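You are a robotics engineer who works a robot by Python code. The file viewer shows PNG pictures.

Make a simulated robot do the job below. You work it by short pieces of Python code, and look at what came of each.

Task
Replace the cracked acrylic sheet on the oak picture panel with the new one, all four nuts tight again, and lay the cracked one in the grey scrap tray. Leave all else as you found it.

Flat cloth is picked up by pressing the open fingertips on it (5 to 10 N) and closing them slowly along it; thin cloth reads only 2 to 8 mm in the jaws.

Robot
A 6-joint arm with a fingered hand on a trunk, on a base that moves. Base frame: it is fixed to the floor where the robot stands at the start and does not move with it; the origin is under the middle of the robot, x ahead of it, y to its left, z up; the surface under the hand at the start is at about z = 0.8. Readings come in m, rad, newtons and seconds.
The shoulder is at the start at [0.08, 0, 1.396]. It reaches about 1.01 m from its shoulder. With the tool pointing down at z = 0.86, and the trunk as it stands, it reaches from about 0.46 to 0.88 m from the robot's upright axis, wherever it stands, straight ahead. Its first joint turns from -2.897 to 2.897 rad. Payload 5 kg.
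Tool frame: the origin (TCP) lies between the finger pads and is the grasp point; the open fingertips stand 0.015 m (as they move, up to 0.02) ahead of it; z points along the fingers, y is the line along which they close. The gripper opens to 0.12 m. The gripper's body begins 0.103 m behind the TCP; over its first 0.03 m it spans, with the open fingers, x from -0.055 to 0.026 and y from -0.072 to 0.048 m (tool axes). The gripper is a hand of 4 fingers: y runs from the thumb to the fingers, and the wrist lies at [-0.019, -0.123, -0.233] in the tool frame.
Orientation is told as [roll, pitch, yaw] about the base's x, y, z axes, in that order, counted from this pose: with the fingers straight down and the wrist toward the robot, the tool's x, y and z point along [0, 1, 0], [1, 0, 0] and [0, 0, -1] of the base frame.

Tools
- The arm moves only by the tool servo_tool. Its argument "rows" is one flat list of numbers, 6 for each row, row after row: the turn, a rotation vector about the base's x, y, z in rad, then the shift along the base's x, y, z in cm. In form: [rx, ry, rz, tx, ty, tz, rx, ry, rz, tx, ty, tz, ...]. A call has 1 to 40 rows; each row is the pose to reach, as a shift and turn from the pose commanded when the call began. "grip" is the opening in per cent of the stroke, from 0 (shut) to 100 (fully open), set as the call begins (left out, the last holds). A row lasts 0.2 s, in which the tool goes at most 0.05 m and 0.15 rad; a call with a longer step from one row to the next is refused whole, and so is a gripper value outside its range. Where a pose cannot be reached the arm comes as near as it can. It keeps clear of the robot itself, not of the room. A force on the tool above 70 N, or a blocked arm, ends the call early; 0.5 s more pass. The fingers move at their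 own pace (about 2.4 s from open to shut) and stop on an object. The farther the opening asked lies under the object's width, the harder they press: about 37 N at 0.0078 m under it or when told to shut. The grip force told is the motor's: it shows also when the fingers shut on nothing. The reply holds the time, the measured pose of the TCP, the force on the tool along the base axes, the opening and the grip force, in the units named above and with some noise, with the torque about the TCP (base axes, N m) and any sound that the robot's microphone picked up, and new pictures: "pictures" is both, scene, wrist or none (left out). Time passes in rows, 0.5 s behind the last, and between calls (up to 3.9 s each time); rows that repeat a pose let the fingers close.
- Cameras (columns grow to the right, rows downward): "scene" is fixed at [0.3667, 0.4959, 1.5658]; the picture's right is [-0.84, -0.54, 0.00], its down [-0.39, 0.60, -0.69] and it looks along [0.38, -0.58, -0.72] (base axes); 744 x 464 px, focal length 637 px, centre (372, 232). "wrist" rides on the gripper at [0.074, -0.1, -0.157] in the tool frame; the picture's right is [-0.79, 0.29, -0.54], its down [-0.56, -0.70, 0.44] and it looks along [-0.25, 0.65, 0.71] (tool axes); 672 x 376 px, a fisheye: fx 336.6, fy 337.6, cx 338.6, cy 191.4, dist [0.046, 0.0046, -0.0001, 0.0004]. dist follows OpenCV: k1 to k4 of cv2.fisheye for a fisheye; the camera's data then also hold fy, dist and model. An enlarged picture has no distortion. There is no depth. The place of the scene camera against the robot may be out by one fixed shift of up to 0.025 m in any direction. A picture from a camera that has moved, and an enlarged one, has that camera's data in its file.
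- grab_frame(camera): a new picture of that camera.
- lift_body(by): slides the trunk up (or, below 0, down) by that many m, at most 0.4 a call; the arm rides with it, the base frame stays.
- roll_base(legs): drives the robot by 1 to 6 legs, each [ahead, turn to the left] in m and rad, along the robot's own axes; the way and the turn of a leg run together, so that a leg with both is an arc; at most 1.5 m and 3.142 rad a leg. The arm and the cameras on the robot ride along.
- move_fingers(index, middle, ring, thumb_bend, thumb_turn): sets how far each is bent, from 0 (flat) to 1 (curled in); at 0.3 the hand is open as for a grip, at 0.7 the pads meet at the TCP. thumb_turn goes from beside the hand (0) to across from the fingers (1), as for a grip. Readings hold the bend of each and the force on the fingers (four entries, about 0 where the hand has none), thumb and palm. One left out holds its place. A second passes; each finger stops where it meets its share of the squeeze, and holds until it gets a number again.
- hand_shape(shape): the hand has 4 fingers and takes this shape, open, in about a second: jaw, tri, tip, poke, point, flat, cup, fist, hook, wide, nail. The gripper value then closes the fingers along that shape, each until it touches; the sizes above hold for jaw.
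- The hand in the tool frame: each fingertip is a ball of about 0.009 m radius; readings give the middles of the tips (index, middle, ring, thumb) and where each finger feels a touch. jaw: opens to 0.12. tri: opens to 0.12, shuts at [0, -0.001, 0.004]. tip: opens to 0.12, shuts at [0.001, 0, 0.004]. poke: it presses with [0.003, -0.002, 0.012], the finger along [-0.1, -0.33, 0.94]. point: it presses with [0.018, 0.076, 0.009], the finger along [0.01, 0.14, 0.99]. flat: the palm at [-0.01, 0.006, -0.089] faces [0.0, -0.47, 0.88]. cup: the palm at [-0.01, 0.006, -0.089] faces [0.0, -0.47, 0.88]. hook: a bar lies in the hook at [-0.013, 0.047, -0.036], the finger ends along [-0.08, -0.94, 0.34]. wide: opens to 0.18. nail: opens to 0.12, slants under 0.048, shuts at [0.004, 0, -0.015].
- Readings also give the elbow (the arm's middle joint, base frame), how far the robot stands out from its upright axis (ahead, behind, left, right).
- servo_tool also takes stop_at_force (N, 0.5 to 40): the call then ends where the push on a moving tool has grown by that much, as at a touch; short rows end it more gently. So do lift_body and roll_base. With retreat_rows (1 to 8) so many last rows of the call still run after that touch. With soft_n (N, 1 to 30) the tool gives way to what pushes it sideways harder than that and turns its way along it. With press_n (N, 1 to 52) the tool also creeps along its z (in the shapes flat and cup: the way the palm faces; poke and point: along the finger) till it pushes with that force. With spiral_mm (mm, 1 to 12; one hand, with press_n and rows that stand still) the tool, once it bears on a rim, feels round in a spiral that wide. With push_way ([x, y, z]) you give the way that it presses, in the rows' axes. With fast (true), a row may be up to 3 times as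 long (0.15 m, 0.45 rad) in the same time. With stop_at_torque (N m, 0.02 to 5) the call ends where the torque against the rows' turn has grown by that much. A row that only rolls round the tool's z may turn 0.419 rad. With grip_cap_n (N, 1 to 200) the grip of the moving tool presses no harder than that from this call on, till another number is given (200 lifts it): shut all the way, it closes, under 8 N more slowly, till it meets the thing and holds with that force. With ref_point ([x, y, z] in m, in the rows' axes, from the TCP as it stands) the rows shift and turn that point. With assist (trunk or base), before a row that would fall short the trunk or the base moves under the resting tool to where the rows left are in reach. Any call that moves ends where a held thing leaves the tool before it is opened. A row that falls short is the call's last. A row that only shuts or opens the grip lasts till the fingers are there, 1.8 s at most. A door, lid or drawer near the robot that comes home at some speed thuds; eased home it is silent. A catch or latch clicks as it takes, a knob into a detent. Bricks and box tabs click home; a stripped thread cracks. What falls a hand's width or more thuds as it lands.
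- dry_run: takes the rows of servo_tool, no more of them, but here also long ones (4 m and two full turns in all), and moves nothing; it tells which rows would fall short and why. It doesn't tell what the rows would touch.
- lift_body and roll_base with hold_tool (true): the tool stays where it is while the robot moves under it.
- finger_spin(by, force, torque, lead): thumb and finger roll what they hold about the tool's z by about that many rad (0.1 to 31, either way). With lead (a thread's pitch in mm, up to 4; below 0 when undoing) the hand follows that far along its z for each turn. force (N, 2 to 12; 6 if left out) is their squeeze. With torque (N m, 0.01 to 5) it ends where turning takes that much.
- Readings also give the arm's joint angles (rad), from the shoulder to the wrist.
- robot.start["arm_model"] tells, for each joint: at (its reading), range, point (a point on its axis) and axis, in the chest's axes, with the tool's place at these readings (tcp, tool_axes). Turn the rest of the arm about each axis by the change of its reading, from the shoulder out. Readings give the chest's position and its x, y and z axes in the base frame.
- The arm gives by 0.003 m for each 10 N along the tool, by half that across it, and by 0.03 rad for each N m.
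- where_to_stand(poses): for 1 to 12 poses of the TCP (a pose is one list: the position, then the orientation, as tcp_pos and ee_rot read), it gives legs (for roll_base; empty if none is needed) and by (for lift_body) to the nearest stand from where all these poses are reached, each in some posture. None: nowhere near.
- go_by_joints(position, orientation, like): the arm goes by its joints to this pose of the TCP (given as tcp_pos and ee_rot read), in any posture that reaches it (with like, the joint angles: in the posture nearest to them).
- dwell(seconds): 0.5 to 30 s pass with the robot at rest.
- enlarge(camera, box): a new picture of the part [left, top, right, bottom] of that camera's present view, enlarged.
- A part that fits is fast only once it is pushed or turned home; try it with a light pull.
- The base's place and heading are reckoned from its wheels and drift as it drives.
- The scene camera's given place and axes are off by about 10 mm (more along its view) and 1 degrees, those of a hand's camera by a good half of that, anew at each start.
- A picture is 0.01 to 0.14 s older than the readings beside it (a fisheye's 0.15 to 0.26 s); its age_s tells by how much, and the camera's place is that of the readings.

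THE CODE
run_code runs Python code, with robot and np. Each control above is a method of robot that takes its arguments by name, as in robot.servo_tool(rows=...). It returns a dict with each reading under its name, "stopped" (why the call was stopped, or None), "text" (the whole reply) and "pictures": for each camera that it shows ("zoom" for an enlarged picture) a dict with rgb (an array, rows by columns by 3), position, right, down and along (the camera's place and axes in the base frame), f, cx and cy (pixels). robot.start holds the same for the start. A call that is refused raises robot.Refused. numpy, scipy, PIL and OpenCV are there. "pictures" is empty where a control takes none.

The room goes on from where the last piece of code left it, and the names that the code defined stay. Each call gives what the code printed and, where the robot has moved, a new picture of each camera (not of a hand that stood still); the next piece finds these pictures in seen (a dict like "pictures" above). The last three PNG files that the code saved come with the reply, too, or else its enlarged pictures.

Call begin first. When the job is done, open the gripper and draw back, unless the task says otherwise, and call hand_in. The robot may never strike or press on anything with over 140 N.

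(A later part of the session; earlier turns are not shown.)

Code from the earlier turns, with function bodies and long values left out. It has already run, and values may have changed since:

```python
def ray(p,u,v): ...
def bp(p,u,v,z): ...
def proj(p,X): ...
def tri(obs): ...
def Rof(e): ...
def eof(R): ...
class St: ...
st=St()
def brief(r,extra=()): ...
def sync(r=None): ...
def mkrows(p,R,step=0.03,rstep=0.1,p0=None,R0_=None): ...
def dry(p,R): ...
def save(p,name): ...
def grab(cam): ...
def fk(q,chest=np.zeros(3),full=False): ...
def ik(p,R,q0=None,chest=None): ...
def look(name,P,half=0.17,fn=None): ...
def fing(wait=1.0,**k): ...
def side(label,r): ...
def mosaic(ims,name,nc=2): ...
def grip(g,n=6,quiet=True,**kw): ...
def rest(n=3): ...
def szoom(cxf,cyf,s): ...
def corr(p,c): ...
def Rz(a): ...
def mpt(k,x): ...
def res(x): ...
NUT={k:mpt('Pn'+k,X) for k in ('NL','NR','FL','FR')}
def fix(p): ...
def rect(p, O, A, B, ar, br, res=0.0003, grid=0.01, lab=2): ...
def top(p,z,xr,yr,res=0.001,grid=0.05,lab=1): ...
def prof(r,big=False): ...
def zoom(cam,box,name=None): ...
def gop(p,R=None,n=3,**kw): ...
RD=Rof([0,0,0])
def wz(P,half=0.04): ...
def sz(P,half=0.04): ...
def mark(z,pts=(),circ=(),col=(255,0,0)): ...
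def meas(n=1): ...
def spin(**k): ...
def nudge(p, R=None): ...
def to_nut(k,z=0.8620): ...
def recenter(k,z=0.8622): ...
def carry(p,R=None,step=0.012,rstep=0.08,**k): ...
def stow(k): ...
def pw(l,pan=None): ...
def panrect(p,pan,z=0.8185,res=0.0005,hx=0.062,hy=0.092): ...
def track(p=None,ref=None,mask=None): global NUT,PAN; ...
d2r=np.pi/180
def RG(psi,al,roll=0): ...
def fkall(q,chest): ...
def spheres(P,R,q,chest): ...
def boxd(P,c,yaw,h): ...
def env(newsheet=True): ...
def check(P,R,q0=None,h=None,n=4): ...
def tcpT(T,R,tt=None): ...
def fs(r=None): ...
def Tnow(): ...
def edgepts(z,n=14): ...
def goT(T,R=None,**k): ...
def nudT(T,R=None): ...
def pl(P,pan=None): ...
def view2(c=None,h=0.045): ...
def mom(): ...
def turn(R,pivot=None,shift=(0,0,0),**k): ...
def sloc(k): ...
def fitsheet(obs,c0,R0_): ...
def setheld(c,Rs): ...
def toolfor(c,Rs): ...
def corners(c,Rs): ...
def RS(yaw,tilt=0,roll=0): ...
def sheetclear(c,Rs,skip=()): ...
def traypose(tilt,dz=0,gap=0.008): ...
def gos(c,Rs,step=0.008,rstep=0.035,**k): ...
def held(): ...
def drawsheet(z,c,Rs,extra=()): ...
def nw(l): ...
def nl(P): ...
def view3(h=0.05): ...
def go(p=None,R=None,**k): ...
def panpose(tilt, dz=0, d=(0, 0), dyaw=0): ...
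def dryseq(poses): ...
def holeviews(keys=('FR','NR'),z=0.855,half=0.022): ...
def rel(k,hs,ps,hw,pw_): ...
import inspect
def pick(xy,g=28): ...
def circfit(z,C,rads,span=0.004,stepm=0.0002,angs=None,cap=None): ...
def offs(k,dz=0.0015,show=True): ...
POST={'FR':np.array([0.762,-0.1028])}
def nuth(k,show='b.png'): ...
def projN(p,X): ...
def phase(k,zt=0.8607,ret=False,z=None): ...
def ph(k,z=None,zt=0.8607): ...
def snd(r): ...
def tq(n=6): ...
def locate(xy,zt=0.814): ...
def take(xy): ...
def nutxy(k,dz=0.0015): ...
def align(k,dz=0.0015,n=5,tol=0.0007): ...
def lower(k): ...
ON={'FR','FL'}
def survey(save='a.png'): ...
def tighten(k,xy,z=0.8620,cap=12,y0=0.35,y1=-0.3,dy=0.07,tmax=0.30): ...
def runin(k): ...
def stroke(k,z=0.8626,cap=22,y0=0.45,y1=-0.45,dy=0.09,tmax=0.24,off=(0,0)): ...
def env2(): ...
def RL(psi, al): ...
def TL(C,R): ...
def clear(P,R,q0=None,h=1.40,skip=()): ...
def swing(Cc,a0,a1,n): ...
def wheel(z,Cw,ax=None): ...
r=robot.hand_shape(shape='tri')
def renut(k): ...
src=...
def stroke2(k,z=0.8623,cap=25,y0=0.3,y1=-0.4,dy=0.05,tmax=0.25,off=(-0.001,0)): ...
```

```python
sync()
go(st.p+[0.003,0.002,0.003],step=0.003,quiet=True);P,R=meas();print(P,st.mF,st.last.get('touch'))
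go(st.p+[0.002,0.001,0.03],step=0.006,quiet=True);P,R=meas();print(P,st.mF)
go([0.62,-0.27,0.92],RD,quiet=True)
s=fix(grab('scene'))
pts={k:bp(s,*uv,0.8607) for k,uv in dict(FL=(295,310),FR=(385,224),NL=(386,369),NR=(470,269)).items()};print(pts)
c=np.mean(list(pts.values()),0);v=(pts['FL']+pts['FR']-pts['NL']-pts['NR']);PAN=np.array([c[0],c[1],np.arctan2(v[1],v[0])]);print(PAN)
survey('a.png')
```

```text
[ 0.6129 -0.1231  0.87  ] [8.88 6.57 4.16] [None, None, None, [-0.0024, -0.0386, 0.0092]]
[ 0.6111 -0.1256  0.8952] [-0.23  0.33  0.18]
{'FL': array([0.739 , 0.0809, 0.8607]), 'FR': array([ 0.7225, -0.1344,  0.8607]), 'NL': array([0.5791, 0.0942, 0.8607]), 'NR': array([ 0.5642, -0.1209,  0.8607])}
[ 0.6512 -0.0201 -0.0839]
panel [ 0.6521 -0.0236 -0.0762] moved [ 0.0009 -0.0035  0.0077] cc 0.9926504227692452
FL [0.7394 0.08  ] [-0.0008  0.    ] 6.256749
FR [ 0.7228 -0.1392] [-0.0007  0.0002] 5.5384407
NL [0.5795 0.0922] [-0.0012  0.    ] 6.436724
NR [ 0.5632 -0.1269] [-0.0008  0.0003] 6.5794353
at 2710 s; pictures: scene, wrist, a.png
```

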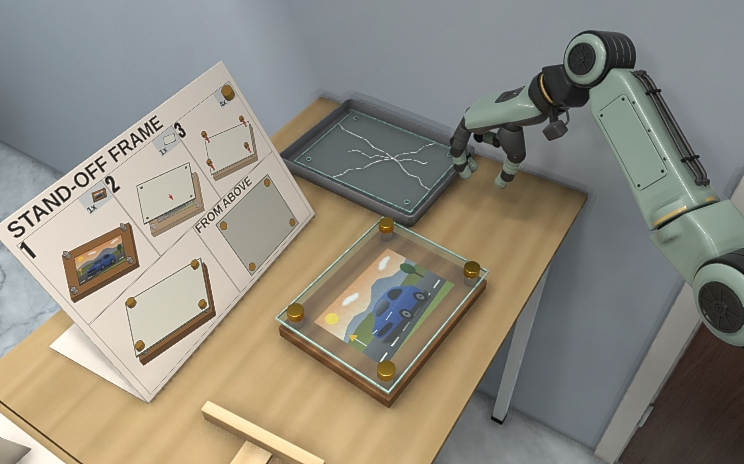

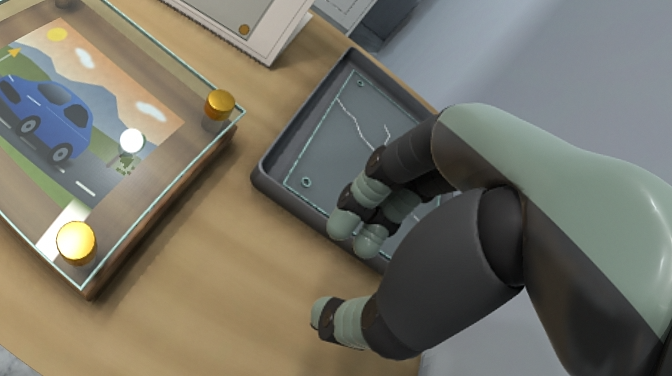

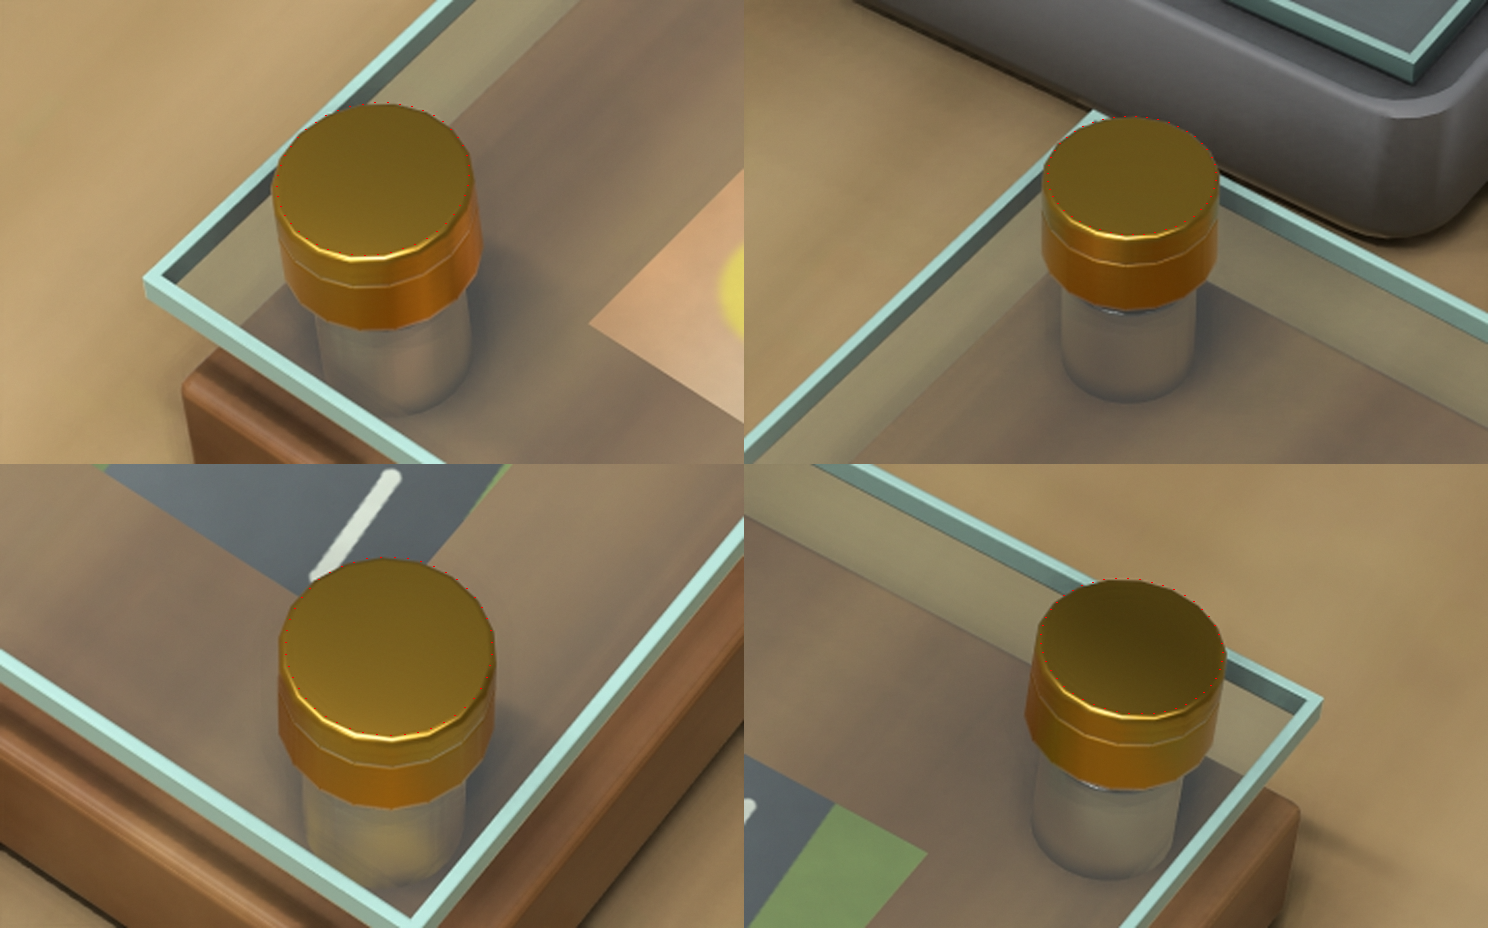

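```python
def RP(yaw,th=5): return Rz(yaw)@Rof([0,-th*d2r,0])
print(RP(0))
def seat(k,yaw,th=5,off=(-0.0008,0),zc=0.8572):
    R0=RP(yaw,th);Cc=np.r_[POST[k]+off,zc]
    go(TL(Cc+[0,0,0.04],R0),R0,quiet=True,grip=30);go(TL(Cc+[0,0,0.010],R0),R0,step=0.008,quiet=True)
    nudge(TL(Cc+[0,0,0.008],R0),R0)
    r=go(TL(Cc-[0,0,0.002],R0),step=0.002,stop_at_force=1.5,quiet=True)
    P,R=meas();print('grip centre',P+R@np.array([0,0,0.004]),Cc,st.mF,st.last.get('touch'));print('tips z',[round(float((P+R@t)[2]),4) for t in st.tips[[0,1,3]]])
    return P,R
P,R=seat('NR',0.15)
mark(sz(np.r_[POST['NR'],0.853],0.035),[],[(np.r_[POST['NR'],0.8607],0.012)]).save('a.png')
mark(wz(np.r_[POST['NR'],0.853],0.035),[],[(np.r_[POST['NR'],0.8607],0.012)]).save('b.png')
```

```text
[[ 0.      0.9962  0.0872]
 [ 1.      0.      0.    ]
 [ 0.      0.0872 -0.9962]]
grip centre [ 0.561  -0.1271  0.8555] [ 0.5624 -0.1269  0.8572] [ 0.08  0.35 -0.19] None
tips z [0.8581, 0.8576, 0.8523]
at 2716 s; pictures: scene, wrist, a.png, b.png
```

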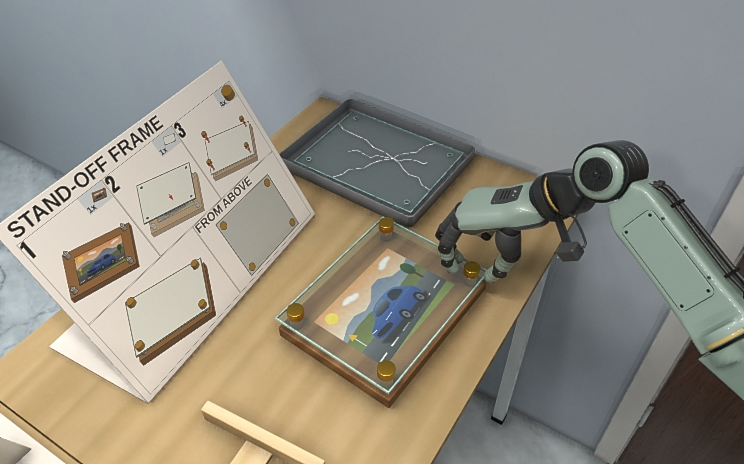

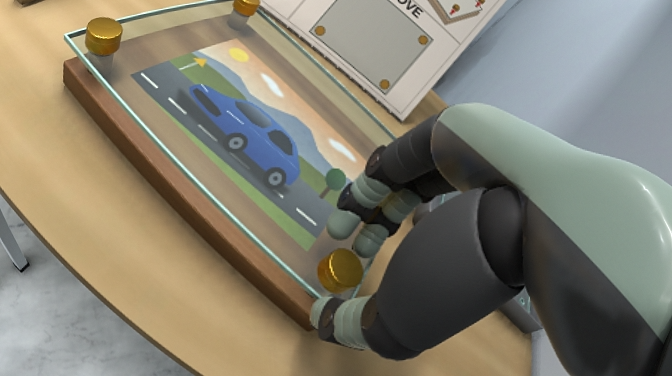

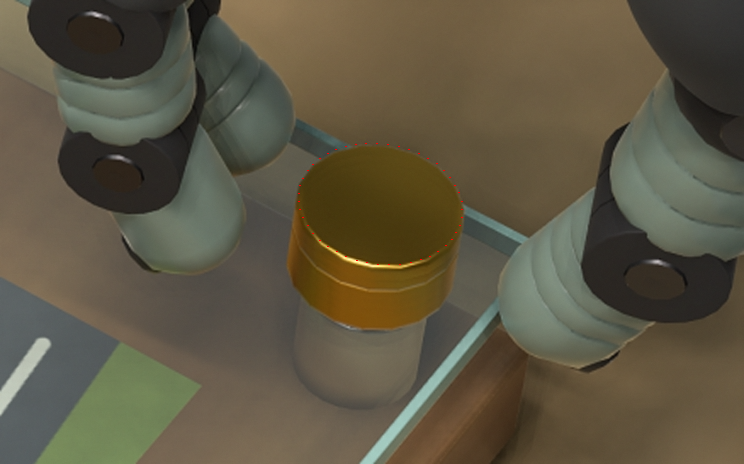

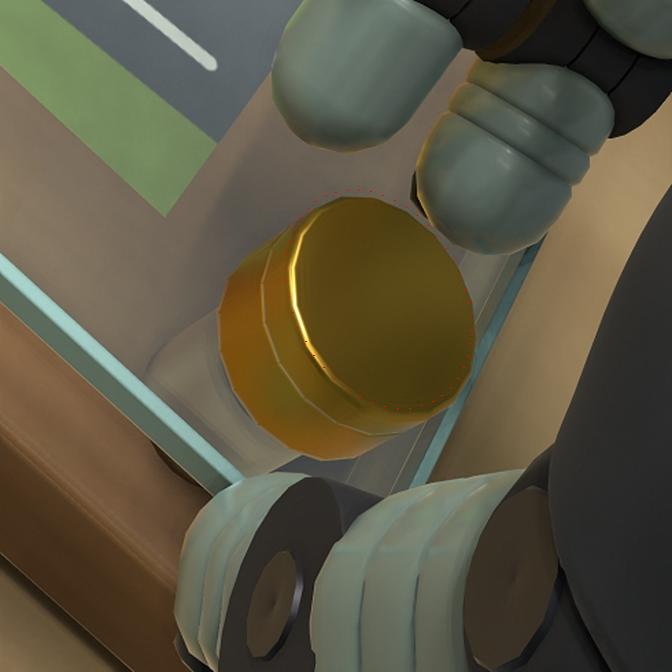

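```python
def stroke3(k,cap=24,y0=0.2,y1=-0.3,dy=0.05,tmax=0.25,th=3.5,off=(-0.0008,0),zc=0.8573):
    R0=RP(y0,th);Cc=np.r_[POST[k]+off,zc]
    go(TL(Cc+[0,0,0.003],R0),R0,quiet=True,grip=30,rstep=0.1);nudge(TL(Cc,R0),R0);P,R=meas()
    for _ in range(3):
        e=(P+R@np.array([0,0,0.004]))[2]-zc
        if abs(e)<0.0006: break
        go(st.p-[0,0,0.7*e],quiet=True,hold=1);P,R=meas()
    pa=ph(k)
    r=grip(0,8,grip_cap_n=cap);snd(r)
    def held(): return st.last['finger forces'][4]>3 and st.last['width']>0.008
    def ease(n=3):
        T,F=tq(2)
        for _ in range(n):
            if np.linalg.norm(F[:2])<1.2 or not held(): break
            go(st.p+np.r_[F[:2]*0.00022,0],quiet=True);T,F=tq(2)
        return T,F
    def tz():
        R=Rof(st.last['ee_rot']);return [None if t is None else round(float((np.array(st.last['tcp_pos'])+R@np.array(t))[2]),4) for t in st.last.get('touch',[])]
    T,F=ease();print('at',P,'closed',st.last['finger forces'],st.last['width'],F.round(1),tz())
    last=pa[0];tot=0;per=2*np.pi/18;Tm=0
    for yaw in np.arange(y0-dy,y1-1e-6,-dy):
        r=go(st.p,RP(yaw,th),quiet=True);snd(r);T0=r['wrist_torque'][2];T,F=ease()
        if not held(): print('LOST');return tot,-1
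        p=ph(k)
        if p[1]>0.5: tot+=(p[0]-last+per/2)%per-per/2;last=p[0]
        t=(2*T[2]+T0)/3;Tm=max(Tm,t);ff=st.last['finger forces']
        print('  hand %.2f nut %.2f (%.1f) Tz %.3f'%(st.last['ee_rot'][2]-y0,tot,p[1],t),'F',F.round(1),'ff',ff[0],ff[1],ff[4],tz(),'thumb x',st.last['touch'][3][0])
        if t>tmax or np.linalg.norm(F)>3.5 or (Tm>0.15 and t<Tm-0.07): break
    go(st.p,RP(yaw+0.05,th),quiet=True)
    r=grip(30,5);snd(r);p=ph(k);tot+=(p[0]-last+per/2)%per-per/2
    go(st.p+[0,0,0.003],quiet=True)
    print('stroke: nut turned %.2f, peak %.3f'%(tot,Tm));return tot,Tm
go(st.p+[0,0,0.004],quiet=True)
a,t=stroke3('NR')
mark(sz(np.r_[POST['NR'],0.853],0.035),[],[(np.r_[POST['NR'],0.8607],0.012)]).save('a.png')
```

```text
at [ 0.5616 -0.1263  0.8623] closed [5.6, 9.3, 0.1, 0.0, 14.1, 0.0] 0.0124 [-0.4 -0.1  0. ] [0.8589, 0.8502, None, 0.8581]
  hand -0.05 nut -0.00 (0.6) Tz 0.077 F [ 0.7 -1.3  0.4] ff 10.8 14.8 20.4 [0.8602, 0.8516, None, 0.8596] thumb x 0.0002
  hand -0.10 nut -0.00 (0.2) Tz 0.070 F [0.7 0.8 0.5] ff 5.7 14.5 15.9 [0.8609, 0.8532, None, 0.8597] thumb x 0.0002
  hand -0.15 nut -0.00 (0.1) Tz 0.103 F [-1.   2.1  0.3] ff 4.6 16.3 16.7 [0.8588, 0.8549, None, 0.8571] thumb x -0.0007
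  hand -0.20 nut -0.14 (0.6) Tz 0.017 F [-0.4  1.   0.5] ff 15.4 33.5 24.7 [0.8587, 0.8507, None, 0.8571] thumb x 0.0015
  hand -0.25 nut -0.01 (0.8) Tz 0.063 F [0.3 0.6 0.5] ff 11.9 23.0 22.7 [0.8592, 0.8518, None, 0.8577] thumb x -0.0003
  hand -0.30 nut -0.02 (0.9) Tz 0.077 F [-0.2 -0.1  0.4] ff 5.3 15.0 17.7 [0.8581, 0.8556, None, 0.8584] thumb x -0.0012
  hand -0.35 nut -0.06 (0.9) Tz 0.167 F [-0.2  1.1  2.7] ff 7.4 18.6 23.2 [0.858, 0.8561, None, 0.8576] thumb x -0.0006
  hand -0.40 nut -0.09 (0.6) Tz 0.130 F [-0.3  0.7  2.6] ff 6.0 18.5 21.3 [0.8589, 0.8583, None, 0.8584] thumb x 0.0011
  hand -0.45 nut -0.07 (0.8) Tz 0.080 F [-0.9  0.5  0.5] ff 3.0 21.3 23.9 [0.8596, 0.8593, None, 0.8576] thumb x -0.0014
stroke: nut turned -0.07, peak 0.167
at 2758 s; pictures: scene, wrist, a.png
```

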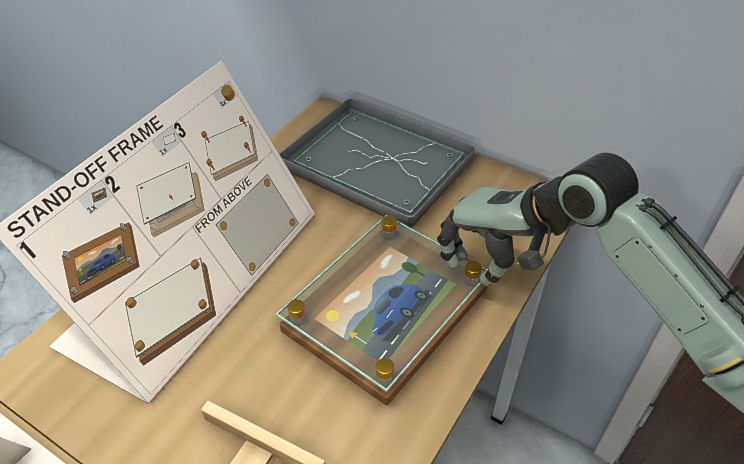

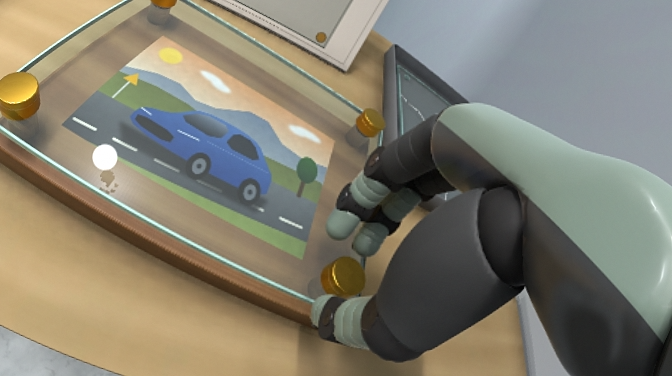

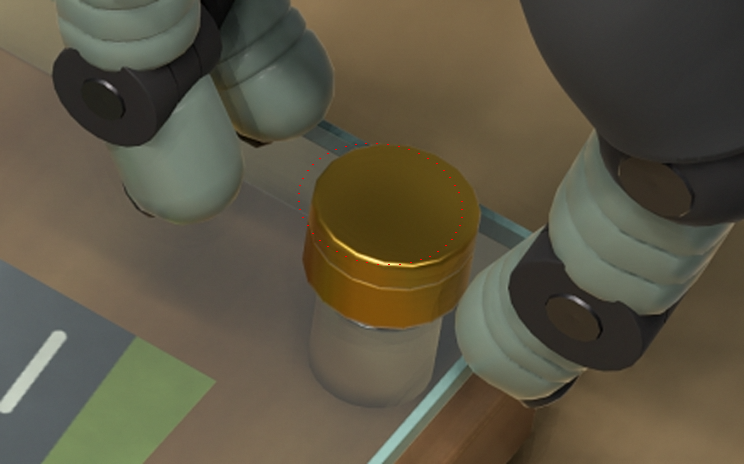

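```python
renut('NR')
th=3.5;R0=RP(0.1,th);Cc=np.r_[POST['NR']+[-0.0005,0],0.8578]
go(TL(Cc+[0,0,0.003],R0),R0,quiet=True,grip=30,rstep=0.1);nudge(TL(Cc,R0),R0);P,R=meas();print(P+R@np.array([0,0,0.004]),Cc)
r=grip(0,8,grip_cap_n=14);P,R=meas();print(st.mF,st.last['finger forces'],st.last['width']);print(st.last['touch']);print(st.tips)
print([None if t is None else (P+R@np.array(t)-np.r_[POST['NR'],0]).round(4) for t in st.last['touch']])
print([(P+R@np.array(t)-np.r_[POST['NR'],0]).round(4) for t in st.tips[[0,1,3]]])
mark(sz(np.r_[POST['NR'],0.853],0.03),[],[(np.r_[POST['NR'],0.8607],0.012)]).save('a.png')
mark(wz(np.r_[POST['NR'],0.853],0.035),[],[(np.r_[POST['NR'],0.8607],0.012)]).save('b.png')
```

```text
NR [ 0.5614 -0.1283] [-0.0018 -0.0014] 4.905379
[ 0.5605 -0.1269  0.8567] [ 0.5609 -0.1283  0.8578]
[-0.5   3.1   1.62] [3.3, 8.3, 0.0, 0.0, 11.7, 0.0] 0.0117
[[0.0078, 0.0068, 0.0045], [-0.0069, 0.0125, 0.0136], None, [-0.0008, -0.0129, 0.0025]]
[[ 0.0105  0.0086  0.0044]
 [-0.0123  0.0146  0.0054]
 [-0.0323 -0.0047 -0.0783]
 [ 0.0009 -0.0169  0.0033]]
[array([0.0044, 0.0121, 0.8572]), array([ 0.0121, -0.0019,  0.8485]), None, array([-0.0144,  0.0014,  0.858 ])]
[array([0.0058, 0.0149, 0.8574]), array([ 0.0143, -0.0071,  0.8569]), array([-0.0185,  0.0027,  0.8569])]
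at 2765 s; pictures: scene, wrist, a.png, b.png
```

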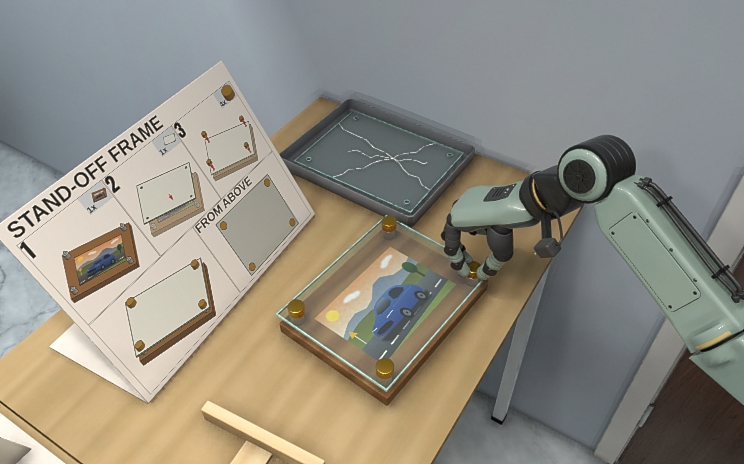

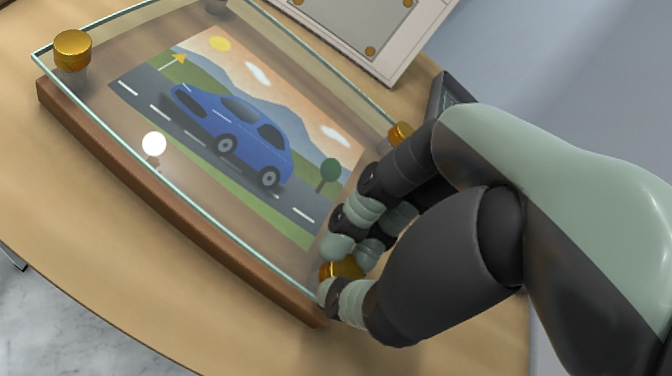

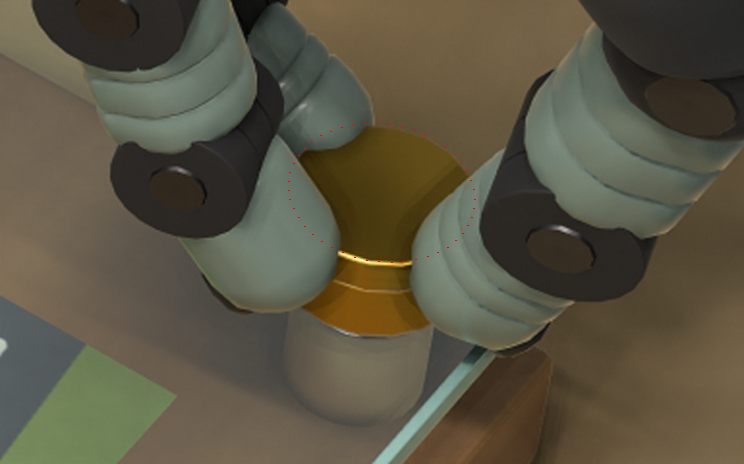

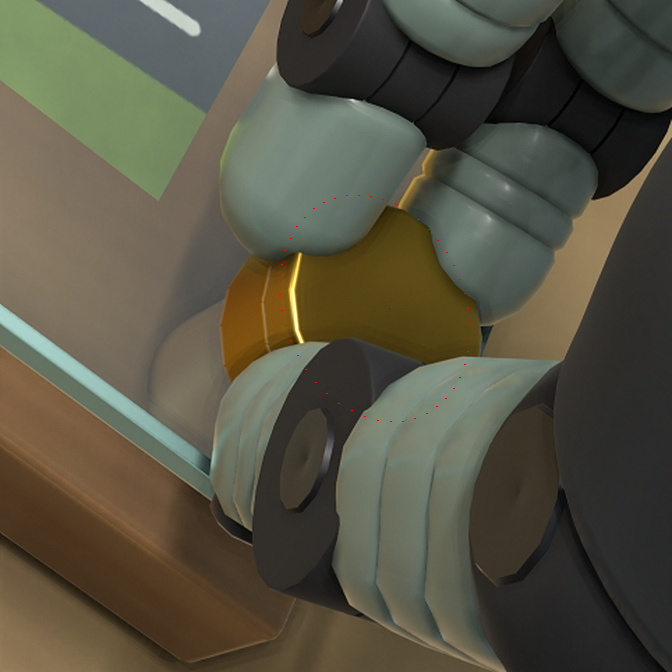

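```python
r=grip(30,5);snd(r);go(st.p+[0,0,0.002],quiet=True);renut('NR')
src=inspect.getsource(stroke3).replace("np.linalg.norm(F[:2])<1.2","np.linalg.norm(F[:2])<2.2").replace("F[:2]*0.00022","F[:2]*0.00015").replace("T,F=ease();print('at'","T,F=ease();print('at'").replace("if t>tmax or","if t>tmax or tz()[1]<0.8535 or")
exec(src)
a,t=stroke3('NR',cap=24,off=(-0.0005,-0.0014),zc=0.8580,y1=-0.35)
mark(sz(np.r_[POST['NR'],0.853],0.035),[],[(np.r_[POST['NR'],0.8607],0.012)]).save('a.png')
```

```text
NR [ 0.5613 -0.1284] [-0.0001 -0.0001] 5.1765103
at [ 0.5606 -0.1286  0.8616] closed [7.2, 10.7, 0.1, 0.0, 19.8, 0.0] 0.0107 [-1.4 -1.6  3.2] [0.8601, 0.8504, None, 0.8579]
  hand -0.05 nut 0.01 (0.8) Tz 0.007 F [-0.4 -0.6  2.8] ff 8.7 12.9 19.0 [0.8591, 0.8505, None, 0.8578] thumb x -0.0009
stroke: nut turned 0.05, peak 0.007
at 2780 s; pictures: scene, wrist, a.png
```

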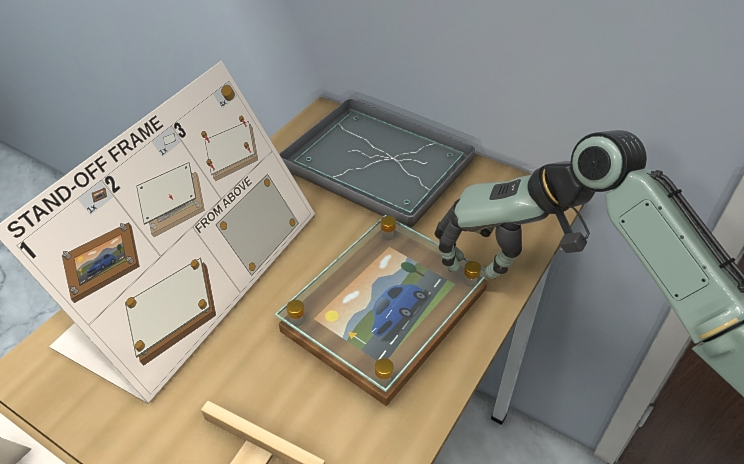

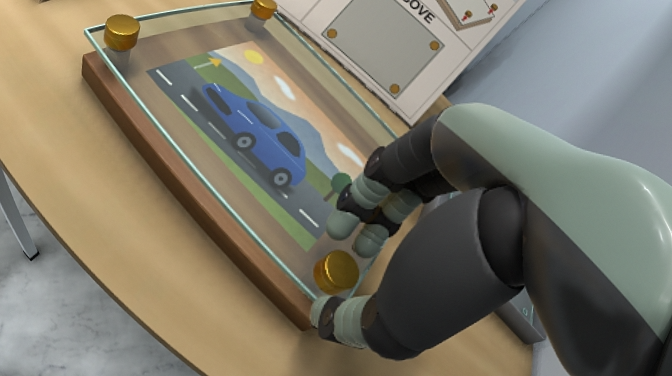

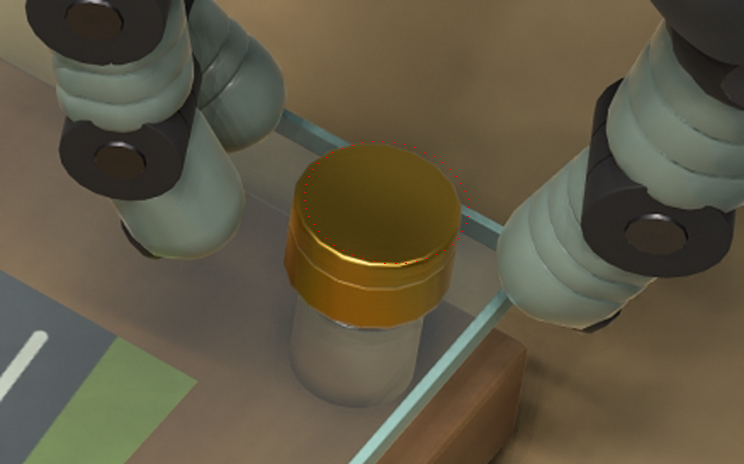

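```python
renut('NR')
def close3(k,cap,y0,th,off,zc):
    R0=RP(y0,th);Cc=np.r_[POST[k]+off,zc]
    go(TL(Cc+[0,0,0.002],R0),R0,quiet=True,grip=32,rstep=0.1);nudge(TL(Cc,R0),R0);P,R=meas()
    for _ in range(4):
        e=P+R@np.array([0,0,0.004])-Cc
        if abs(e[2])<0.0006 and np.linalg.norm(e[:2])<0.001: break
        go(st.p-0.6*e,quiet=True,hold=1);P,R=meas()
    print('err',(P+R@np.array([0,0,0.004])-Cc)*1000);pa=ph(k)
    r=grip(0,8,grip_cap_n=cap);snd(r);P,R=meas();print(st.mF,st.last['finger forces'],st.last['width']);print(st.last['touch']);print(st.tips[[0,1,3]])
    print([None if t is None else (P+R@np.array(t)-np.r_[POST[k],0]).round(4) for t in st.last['touch']])
    return pa
pa=close3('NR',22,0.25,1.5,(-0.003,-0.0008),0.8582)
```

```text
NR [ 0.5624 -0.1277] [0.0011 0.0007] 5.0246415
err [0.1652 0.2873 0.3141]
[-2.58 -0.17  0.35] [10.7, 9.3, 0.0, 0.0, 21.2, 0.1] 0.0158
[[0.009, 0.011, 0.0052], [-0.0081, 0.0125, 0.0041], None, [0.0002, -0.0096, 0.0031]]
[[ 0.0111  0.0166  0.0039]
 [-0.0121  0.017   0.004 ]
 [ 0.0004 -0.0169  0.0027]]
[array([0.0038, 0.0117, 0.8577]), array([ 0.0111, -0.0039,  0.859 ]), None, array([-0.0125, -0.0038,  0.8581])]
at 2786 s; pictures: scene, wrist, 2848_zoom.png, 2854_zoom.png
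```

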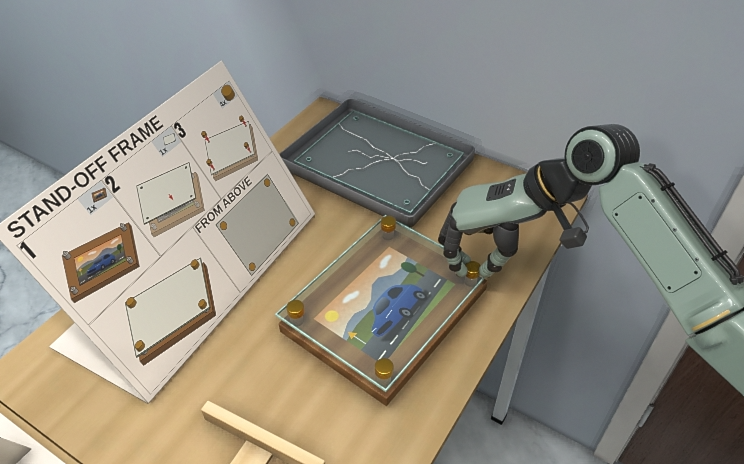

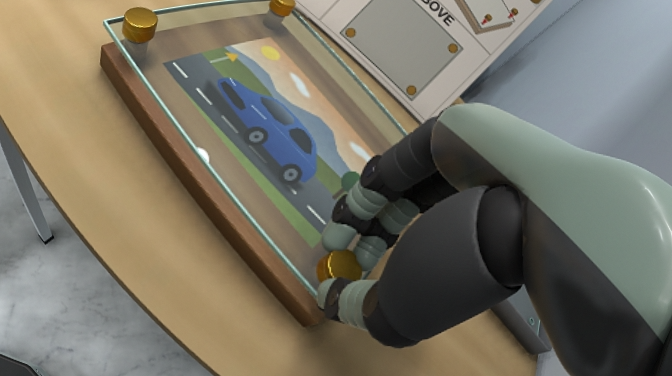

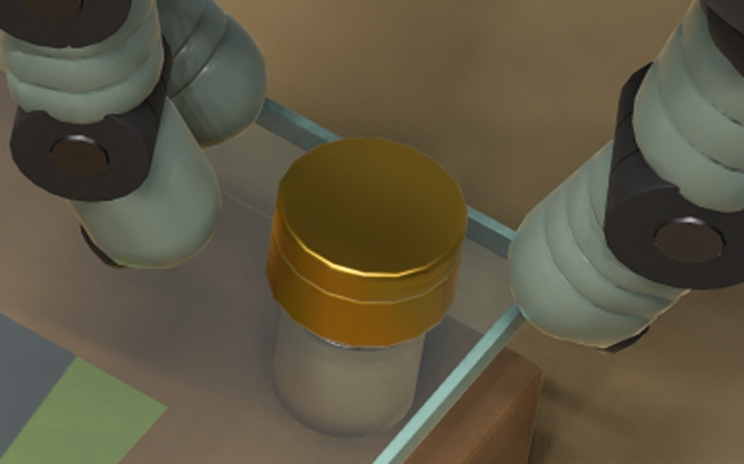

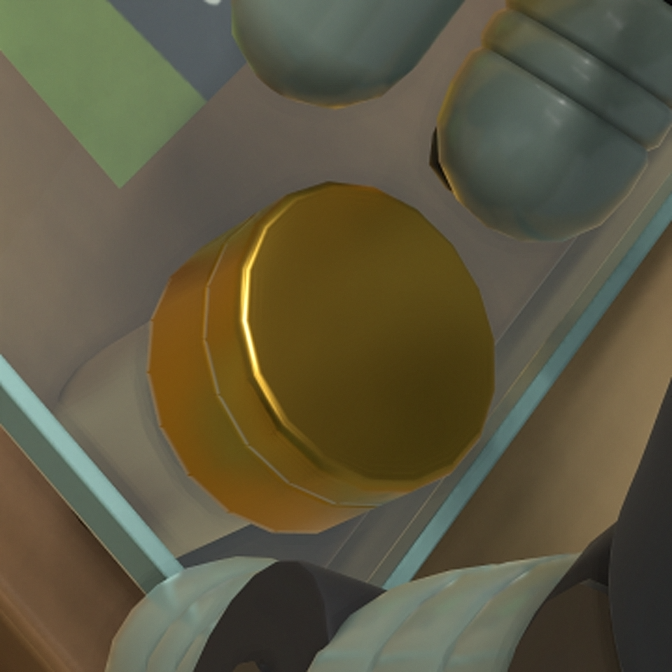

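```python
def turn3(k,pa,y0,th,y1=-0.35,dy=0.05,tmax=0.25):
    def held(): return st.last['finger forces'][4]>3 and st.last['width']>0.008
    def tz():
        R=Rof(st.last['ee_rot']);return [None if t is None else round(float((np.array(st.last['tcp_pos'])+R@np.array(t))[2]),4) for t in st.last.get('touch',[])]
    last=pa[0];tot=0;per=2*np.pi/18;Tm=0;yp=y0
    for yaw in np.arange(y0-dy,y1-1e-6,-dy):
        ax=st.p+st.R@np.array([0,0.002,0.004]);p2=ax+Rz(yaw-yp)@(st.p-ax);yp=yaw
        r=go(p2,RP(yaw,th),quiet=True);snd(r);T0=r['wrist_torque'][2];T,F=tq(2)
        if not held(): print('LOST');return tot,-1
        p=ph(k)
        if p[1]>0.5: tot+=(p[0]-last+per/2)%per-per/2;last=p[0]
        t=(2*T[2]+T0)/3;Tm=max(Tm,t);ff=st.last['finger forces'];z=tz()
        print('  hand %.2f nut %.2f (%.1f) Tz %.3f'%(st.last['ee_rot'][2]-y0,tot,p[1],t),'F',F.round(1),'ff',ff[0],ff[1],ff[4],z,'thumb x',st.last['touch'][3][0])
        if t>tmax or np.linalg.norm(F)>4 or (Tm>0.15 and t<Tm-0.07) or z[1] is None or z[1]<0.8535 or F[2]>2: break
        if np.linalg.norm(F[:2])>1.8: go(st.p+np.r_[F[:2]*0.00018,0],quiet=True)
    if Tm>0.12: go(st.p,RP(yaw+0.05,th),quiet=True)
    r=grip(32,5);snd(r);p=ph(k);tot+=(p[0]-last+per/2)%per-per/2
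    go(st.p+[0,0,0.003],quiet=True)
    print('stroke: nut turned %.2f, peak %.3f'%(tot,Tm));return tot,Tm
a,t=turn3('NR',pa,0.25,1.5)
mark(sz(np.r_[POST['NR'],0.853],0.035),[],[(np.r_[POST['NR'],0.8607],0.012)]).save('a.png')
```

```text
hand -0.05 nut 0.02 (0.7) Tz 0.057 F [-1.6  1.7 -0.3] ff 11.3 9.6 20.2 [0.8579, 0.8589, None, 0.858] thumb x -0.0008
  hand -0.09 nut -0.01 (0.8) Tz 0.103 F [-0.9  1.7  0. ] ff 11.0 11.0 19.9 [0.8585, 0.859, None, 0.8574] thumb x -0.0012
  hand -0.14 nut -0.02 (0.8) Tz 0.147 F [-0.4  0.4 -0. ] ff 12.9 11.1 20.3 [0.859, 0.8576, None, 0.8587] thumb x 0.0
  hand -0.19 nut -0.04 (1.2) Tz 0.227 F [1.1 2.1 0.1] ff 14.5 10.8 20.0 [0.8568, 0.8575, None, 0.856] thumb x -0.0001
  hand -0.24 nut -0.09 (1.0) Tz 0.233 F [-1.   0.4 -0.9] ff 13.4 10.1 20.8 [0.8581, 0.8583, None, 0.8589] thumb x 0.0002
  hand -0.29 nut -0.15 (0.9) Tz 0.233 F [-1.4  0.5 -2.3] ff 13.2 10.4 20.1 [0.859, 0.8582, None, 0.8582] thumb x 0.0008
  hand -0.34 nut -0.14 (0.7) Tz 0.167 F [-0.7  0.9 -1.9] ff 10.5 12.2 17.8 [0.8585, 0.8582, None, 0.8571] thumb x 0.0015
  hand -0.40 nut -0.19 (1.2) Tz 0.130 F [ 0.1  1.1 -0.4] ff 9.9 14.4 19.6 [0.858, 0.8587, None, 0.8567] thumb x 0.0001
stroke: nut turned -0.17, peak 0.233
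at 2804 s; pictures: scene, wrist, a.png
```

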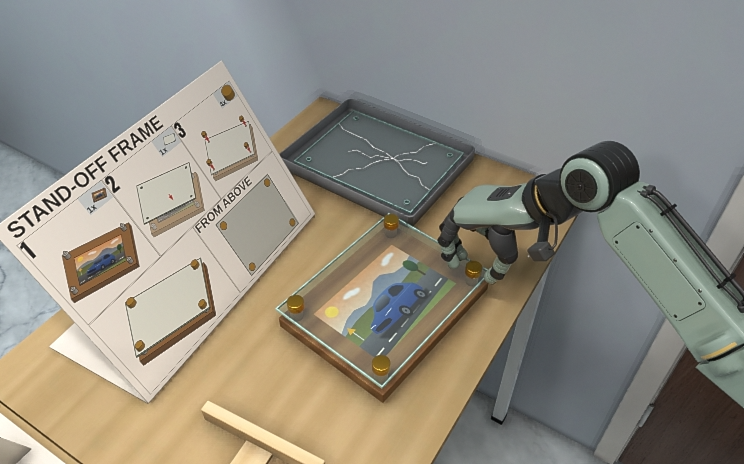

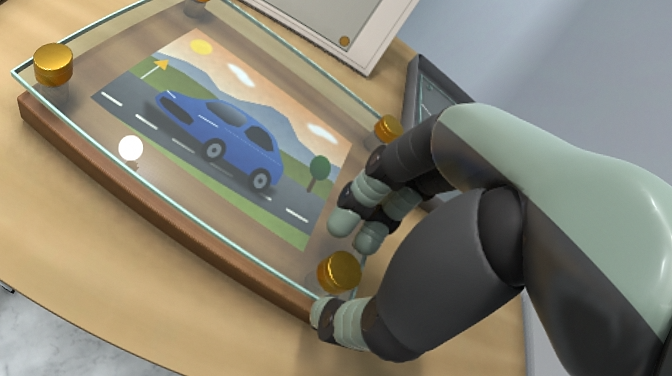

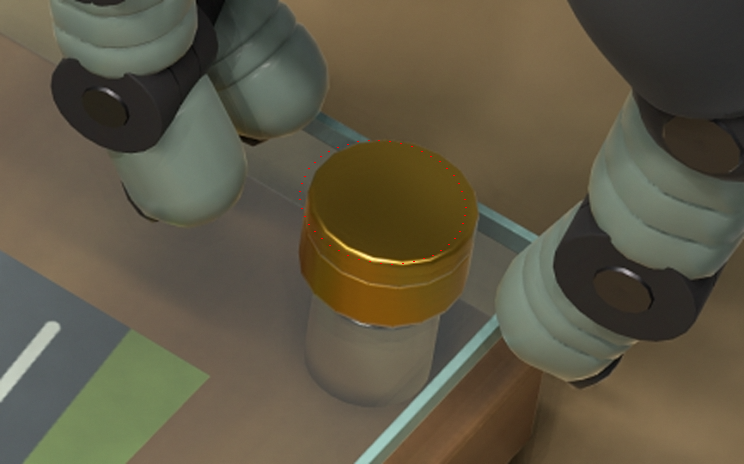

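```python
PAN0=np.array([0.6729,-0.0052,0.0909])
def repan(uv=None):
    global PAN
    if uv:
        s=fix(grab('scene'));pts={k:bp(s,*u,0.8607) for k,u in uv.items()}
        c=np.mean(list(pts.values()),0);v=(pts['FL']+pts['FR']-pts['NL']-pts['NR']);PAN=np.array([c[0],c[1],np.arctan2(v[1],v[0])])
    track()
repan(dict(FL=(295,302),FR=(391,220),NL=(381,364),NR=(472,268)))
POST['NR']=NUT['NR'][:2]+[-0.0008,0.0003];renut('NR')
tgt=pw([-0.08,-0.11,0],PAN0)[:2]+[-0.0003,0.0005];d=tgt-POST['NR'];print(tgt,d,PAN0-PAN)
pa=close3('NR',8,-0.1,1.5,(-0.002,-0.0005),0.8584)
p0=st.p.copy();ya=PAN0[2]-PAN[2]
for s in (0.25,0.5):
    r=go(p0+np.r_[d*s,0],RP(-0.1+ya*s,1.5),step=0.002,stop_at_force=9,quiet=True);P,R=meas();print(s,P,st.mF,st.last['finger forces'],st.last['wrist_torque'])
    if r['stopped']: break
    PAN=PAN+(PAN0-PAN)*0.25/(1.25-s);track()
```

```text
panel [ 0.656  -0.0308 -0.1313] moved [ 0.0015 -0.003   0.0098] cc 0.9915801891526828
NR [ 0.5612 -0.1289] [-0.0003  0.0001] 5.0394917
[ 0.6029 -0.1215] [0.0417 0.0074] [0.0169 0.0256 0.2222]
err [ 0.4167 -0.3659  0.0142]
[-0.61 -0.04  0.25] [3.6, 3.2, 0.0, 0.0, 7.4, 0.0] 0.0167
[[0.0088, 0.0101, 0.005], [-0.008, 0.0101, 0.0036], None, [0.0004, -0.0114, 0.0033]]
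[[ 0.0116  0.0159  0.0054]
 [-0.011   0.0156  0.0049]
 [ 0.0005 -0.0205  0.0028]]
[array([0.0085, 0.0079, 0.8582]), array([ 0.0083, -0.0089,  0.8596]), None, array([-0.0131, -0.0005,  0.858 ])]
0.25 [ 0.5666 -0.1287  0.8622] [-7.42 -2.94  1.02] [1.5, 2.9, 0.0, 0.0, 10.5, 0.1] [-0.01, 0.06, -0.06]
panel [ 0.6588 -0.0297 -0.1135] moved [-0.0014 -0.0053 -0.0378] cc 0.9917034407139016
0.5 [ 0.5783 -0.1285  0.8625] [-6.87 -2.9   0.71] [0.9, 2.4, 0.1, 0.0, 8.9, 0.0] [0.02, 0.01, 0.01]
panel [ 0.6655 -0.0261 -0.0736] moved [ 0.002  -0.0046 -0.0283] cc 0.9919071557967057
at 2817 s; pictures: scene, wrist, 2920_zoom.png, 2925_zoom.png, 2928_zoom.png
```

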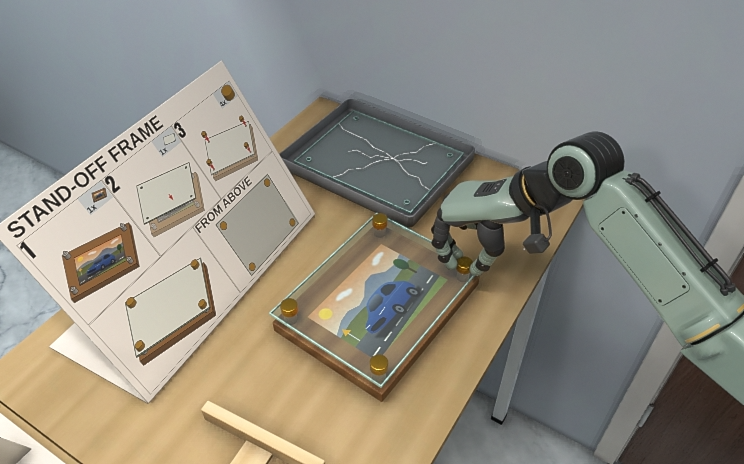

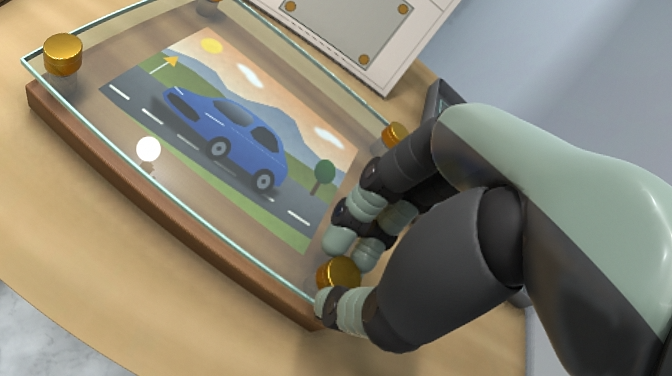

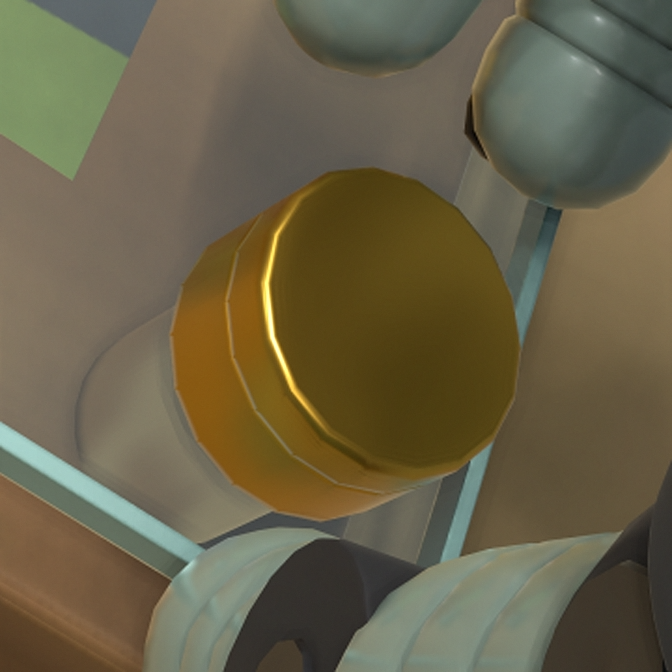

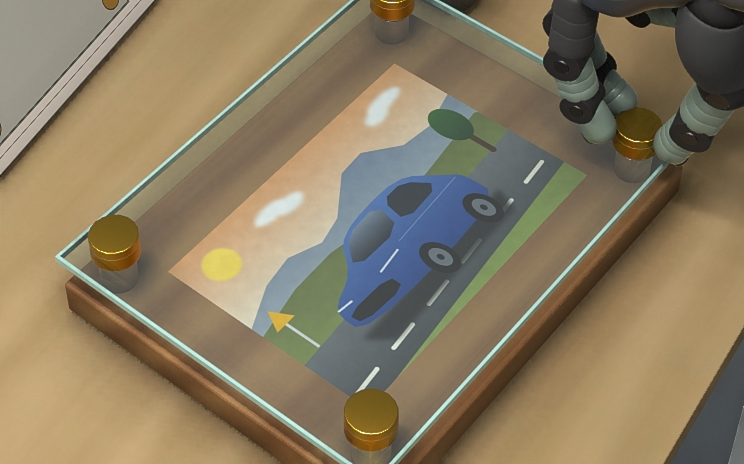

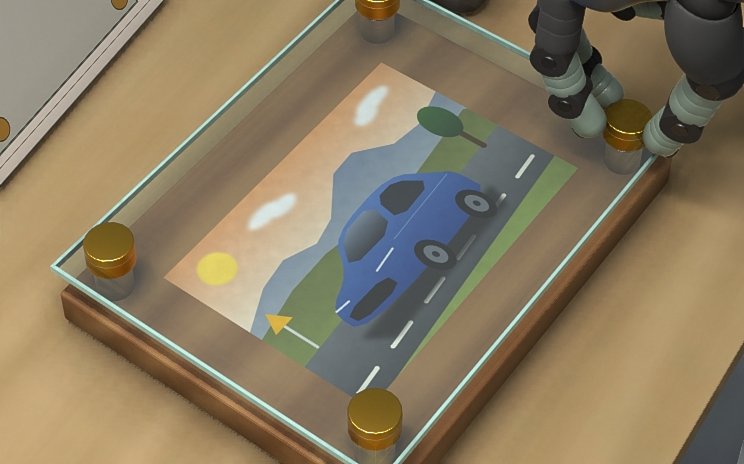

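```python
for s in (0.8,1.08):
    r=go(p0+np.r_[d*s,0],RP(-0.1+ya*s,1.5),step=0.002,stop_at_force=9,quiet=True);P,R=meas();print(s,P,st.mF,st.last['finger forces'],st.last['wrist_torque'])
    if r['stopped'] or st.last['finger forces'][4]<3: break
    PAN=PAN+[0.007,0.004,0.045];track()
print(PAN-PAN0,NUT['NR'][:2]-tgt)
```

```text
0.8 [ 0.5906 -0.1265  0.8627] [-6.92 -2.06  0.84] [0.2, 2.9, 0.0, 0.1, 9.1, 0.1] [-0.03, 0.07, -0.01]
panel [ 0.673  -0.0226 -0.0239] moved [ 0.0005 -0.0005  0.0047] cc 0.9924520303243431
1.08 [ 0.6025 -0.1236  0.8618] [-7.17 -3.84  1.01] [0.0, 2.9, 0.0, 0.1, 9.6, 0.0] [-0.03, 0.0, -0.03]
panel [ 0.6796 -0.0194  0.0192] moved [-0.0004 -0.0008 -0.0019] cc 0.9929125808706263
[ 0.0067 -0.0142 -0.0717] [-0.0012 -0.0094]
at 2821 s; pictures: scene, wrist, 2932_zoom.png, 2935_zoom.png
```

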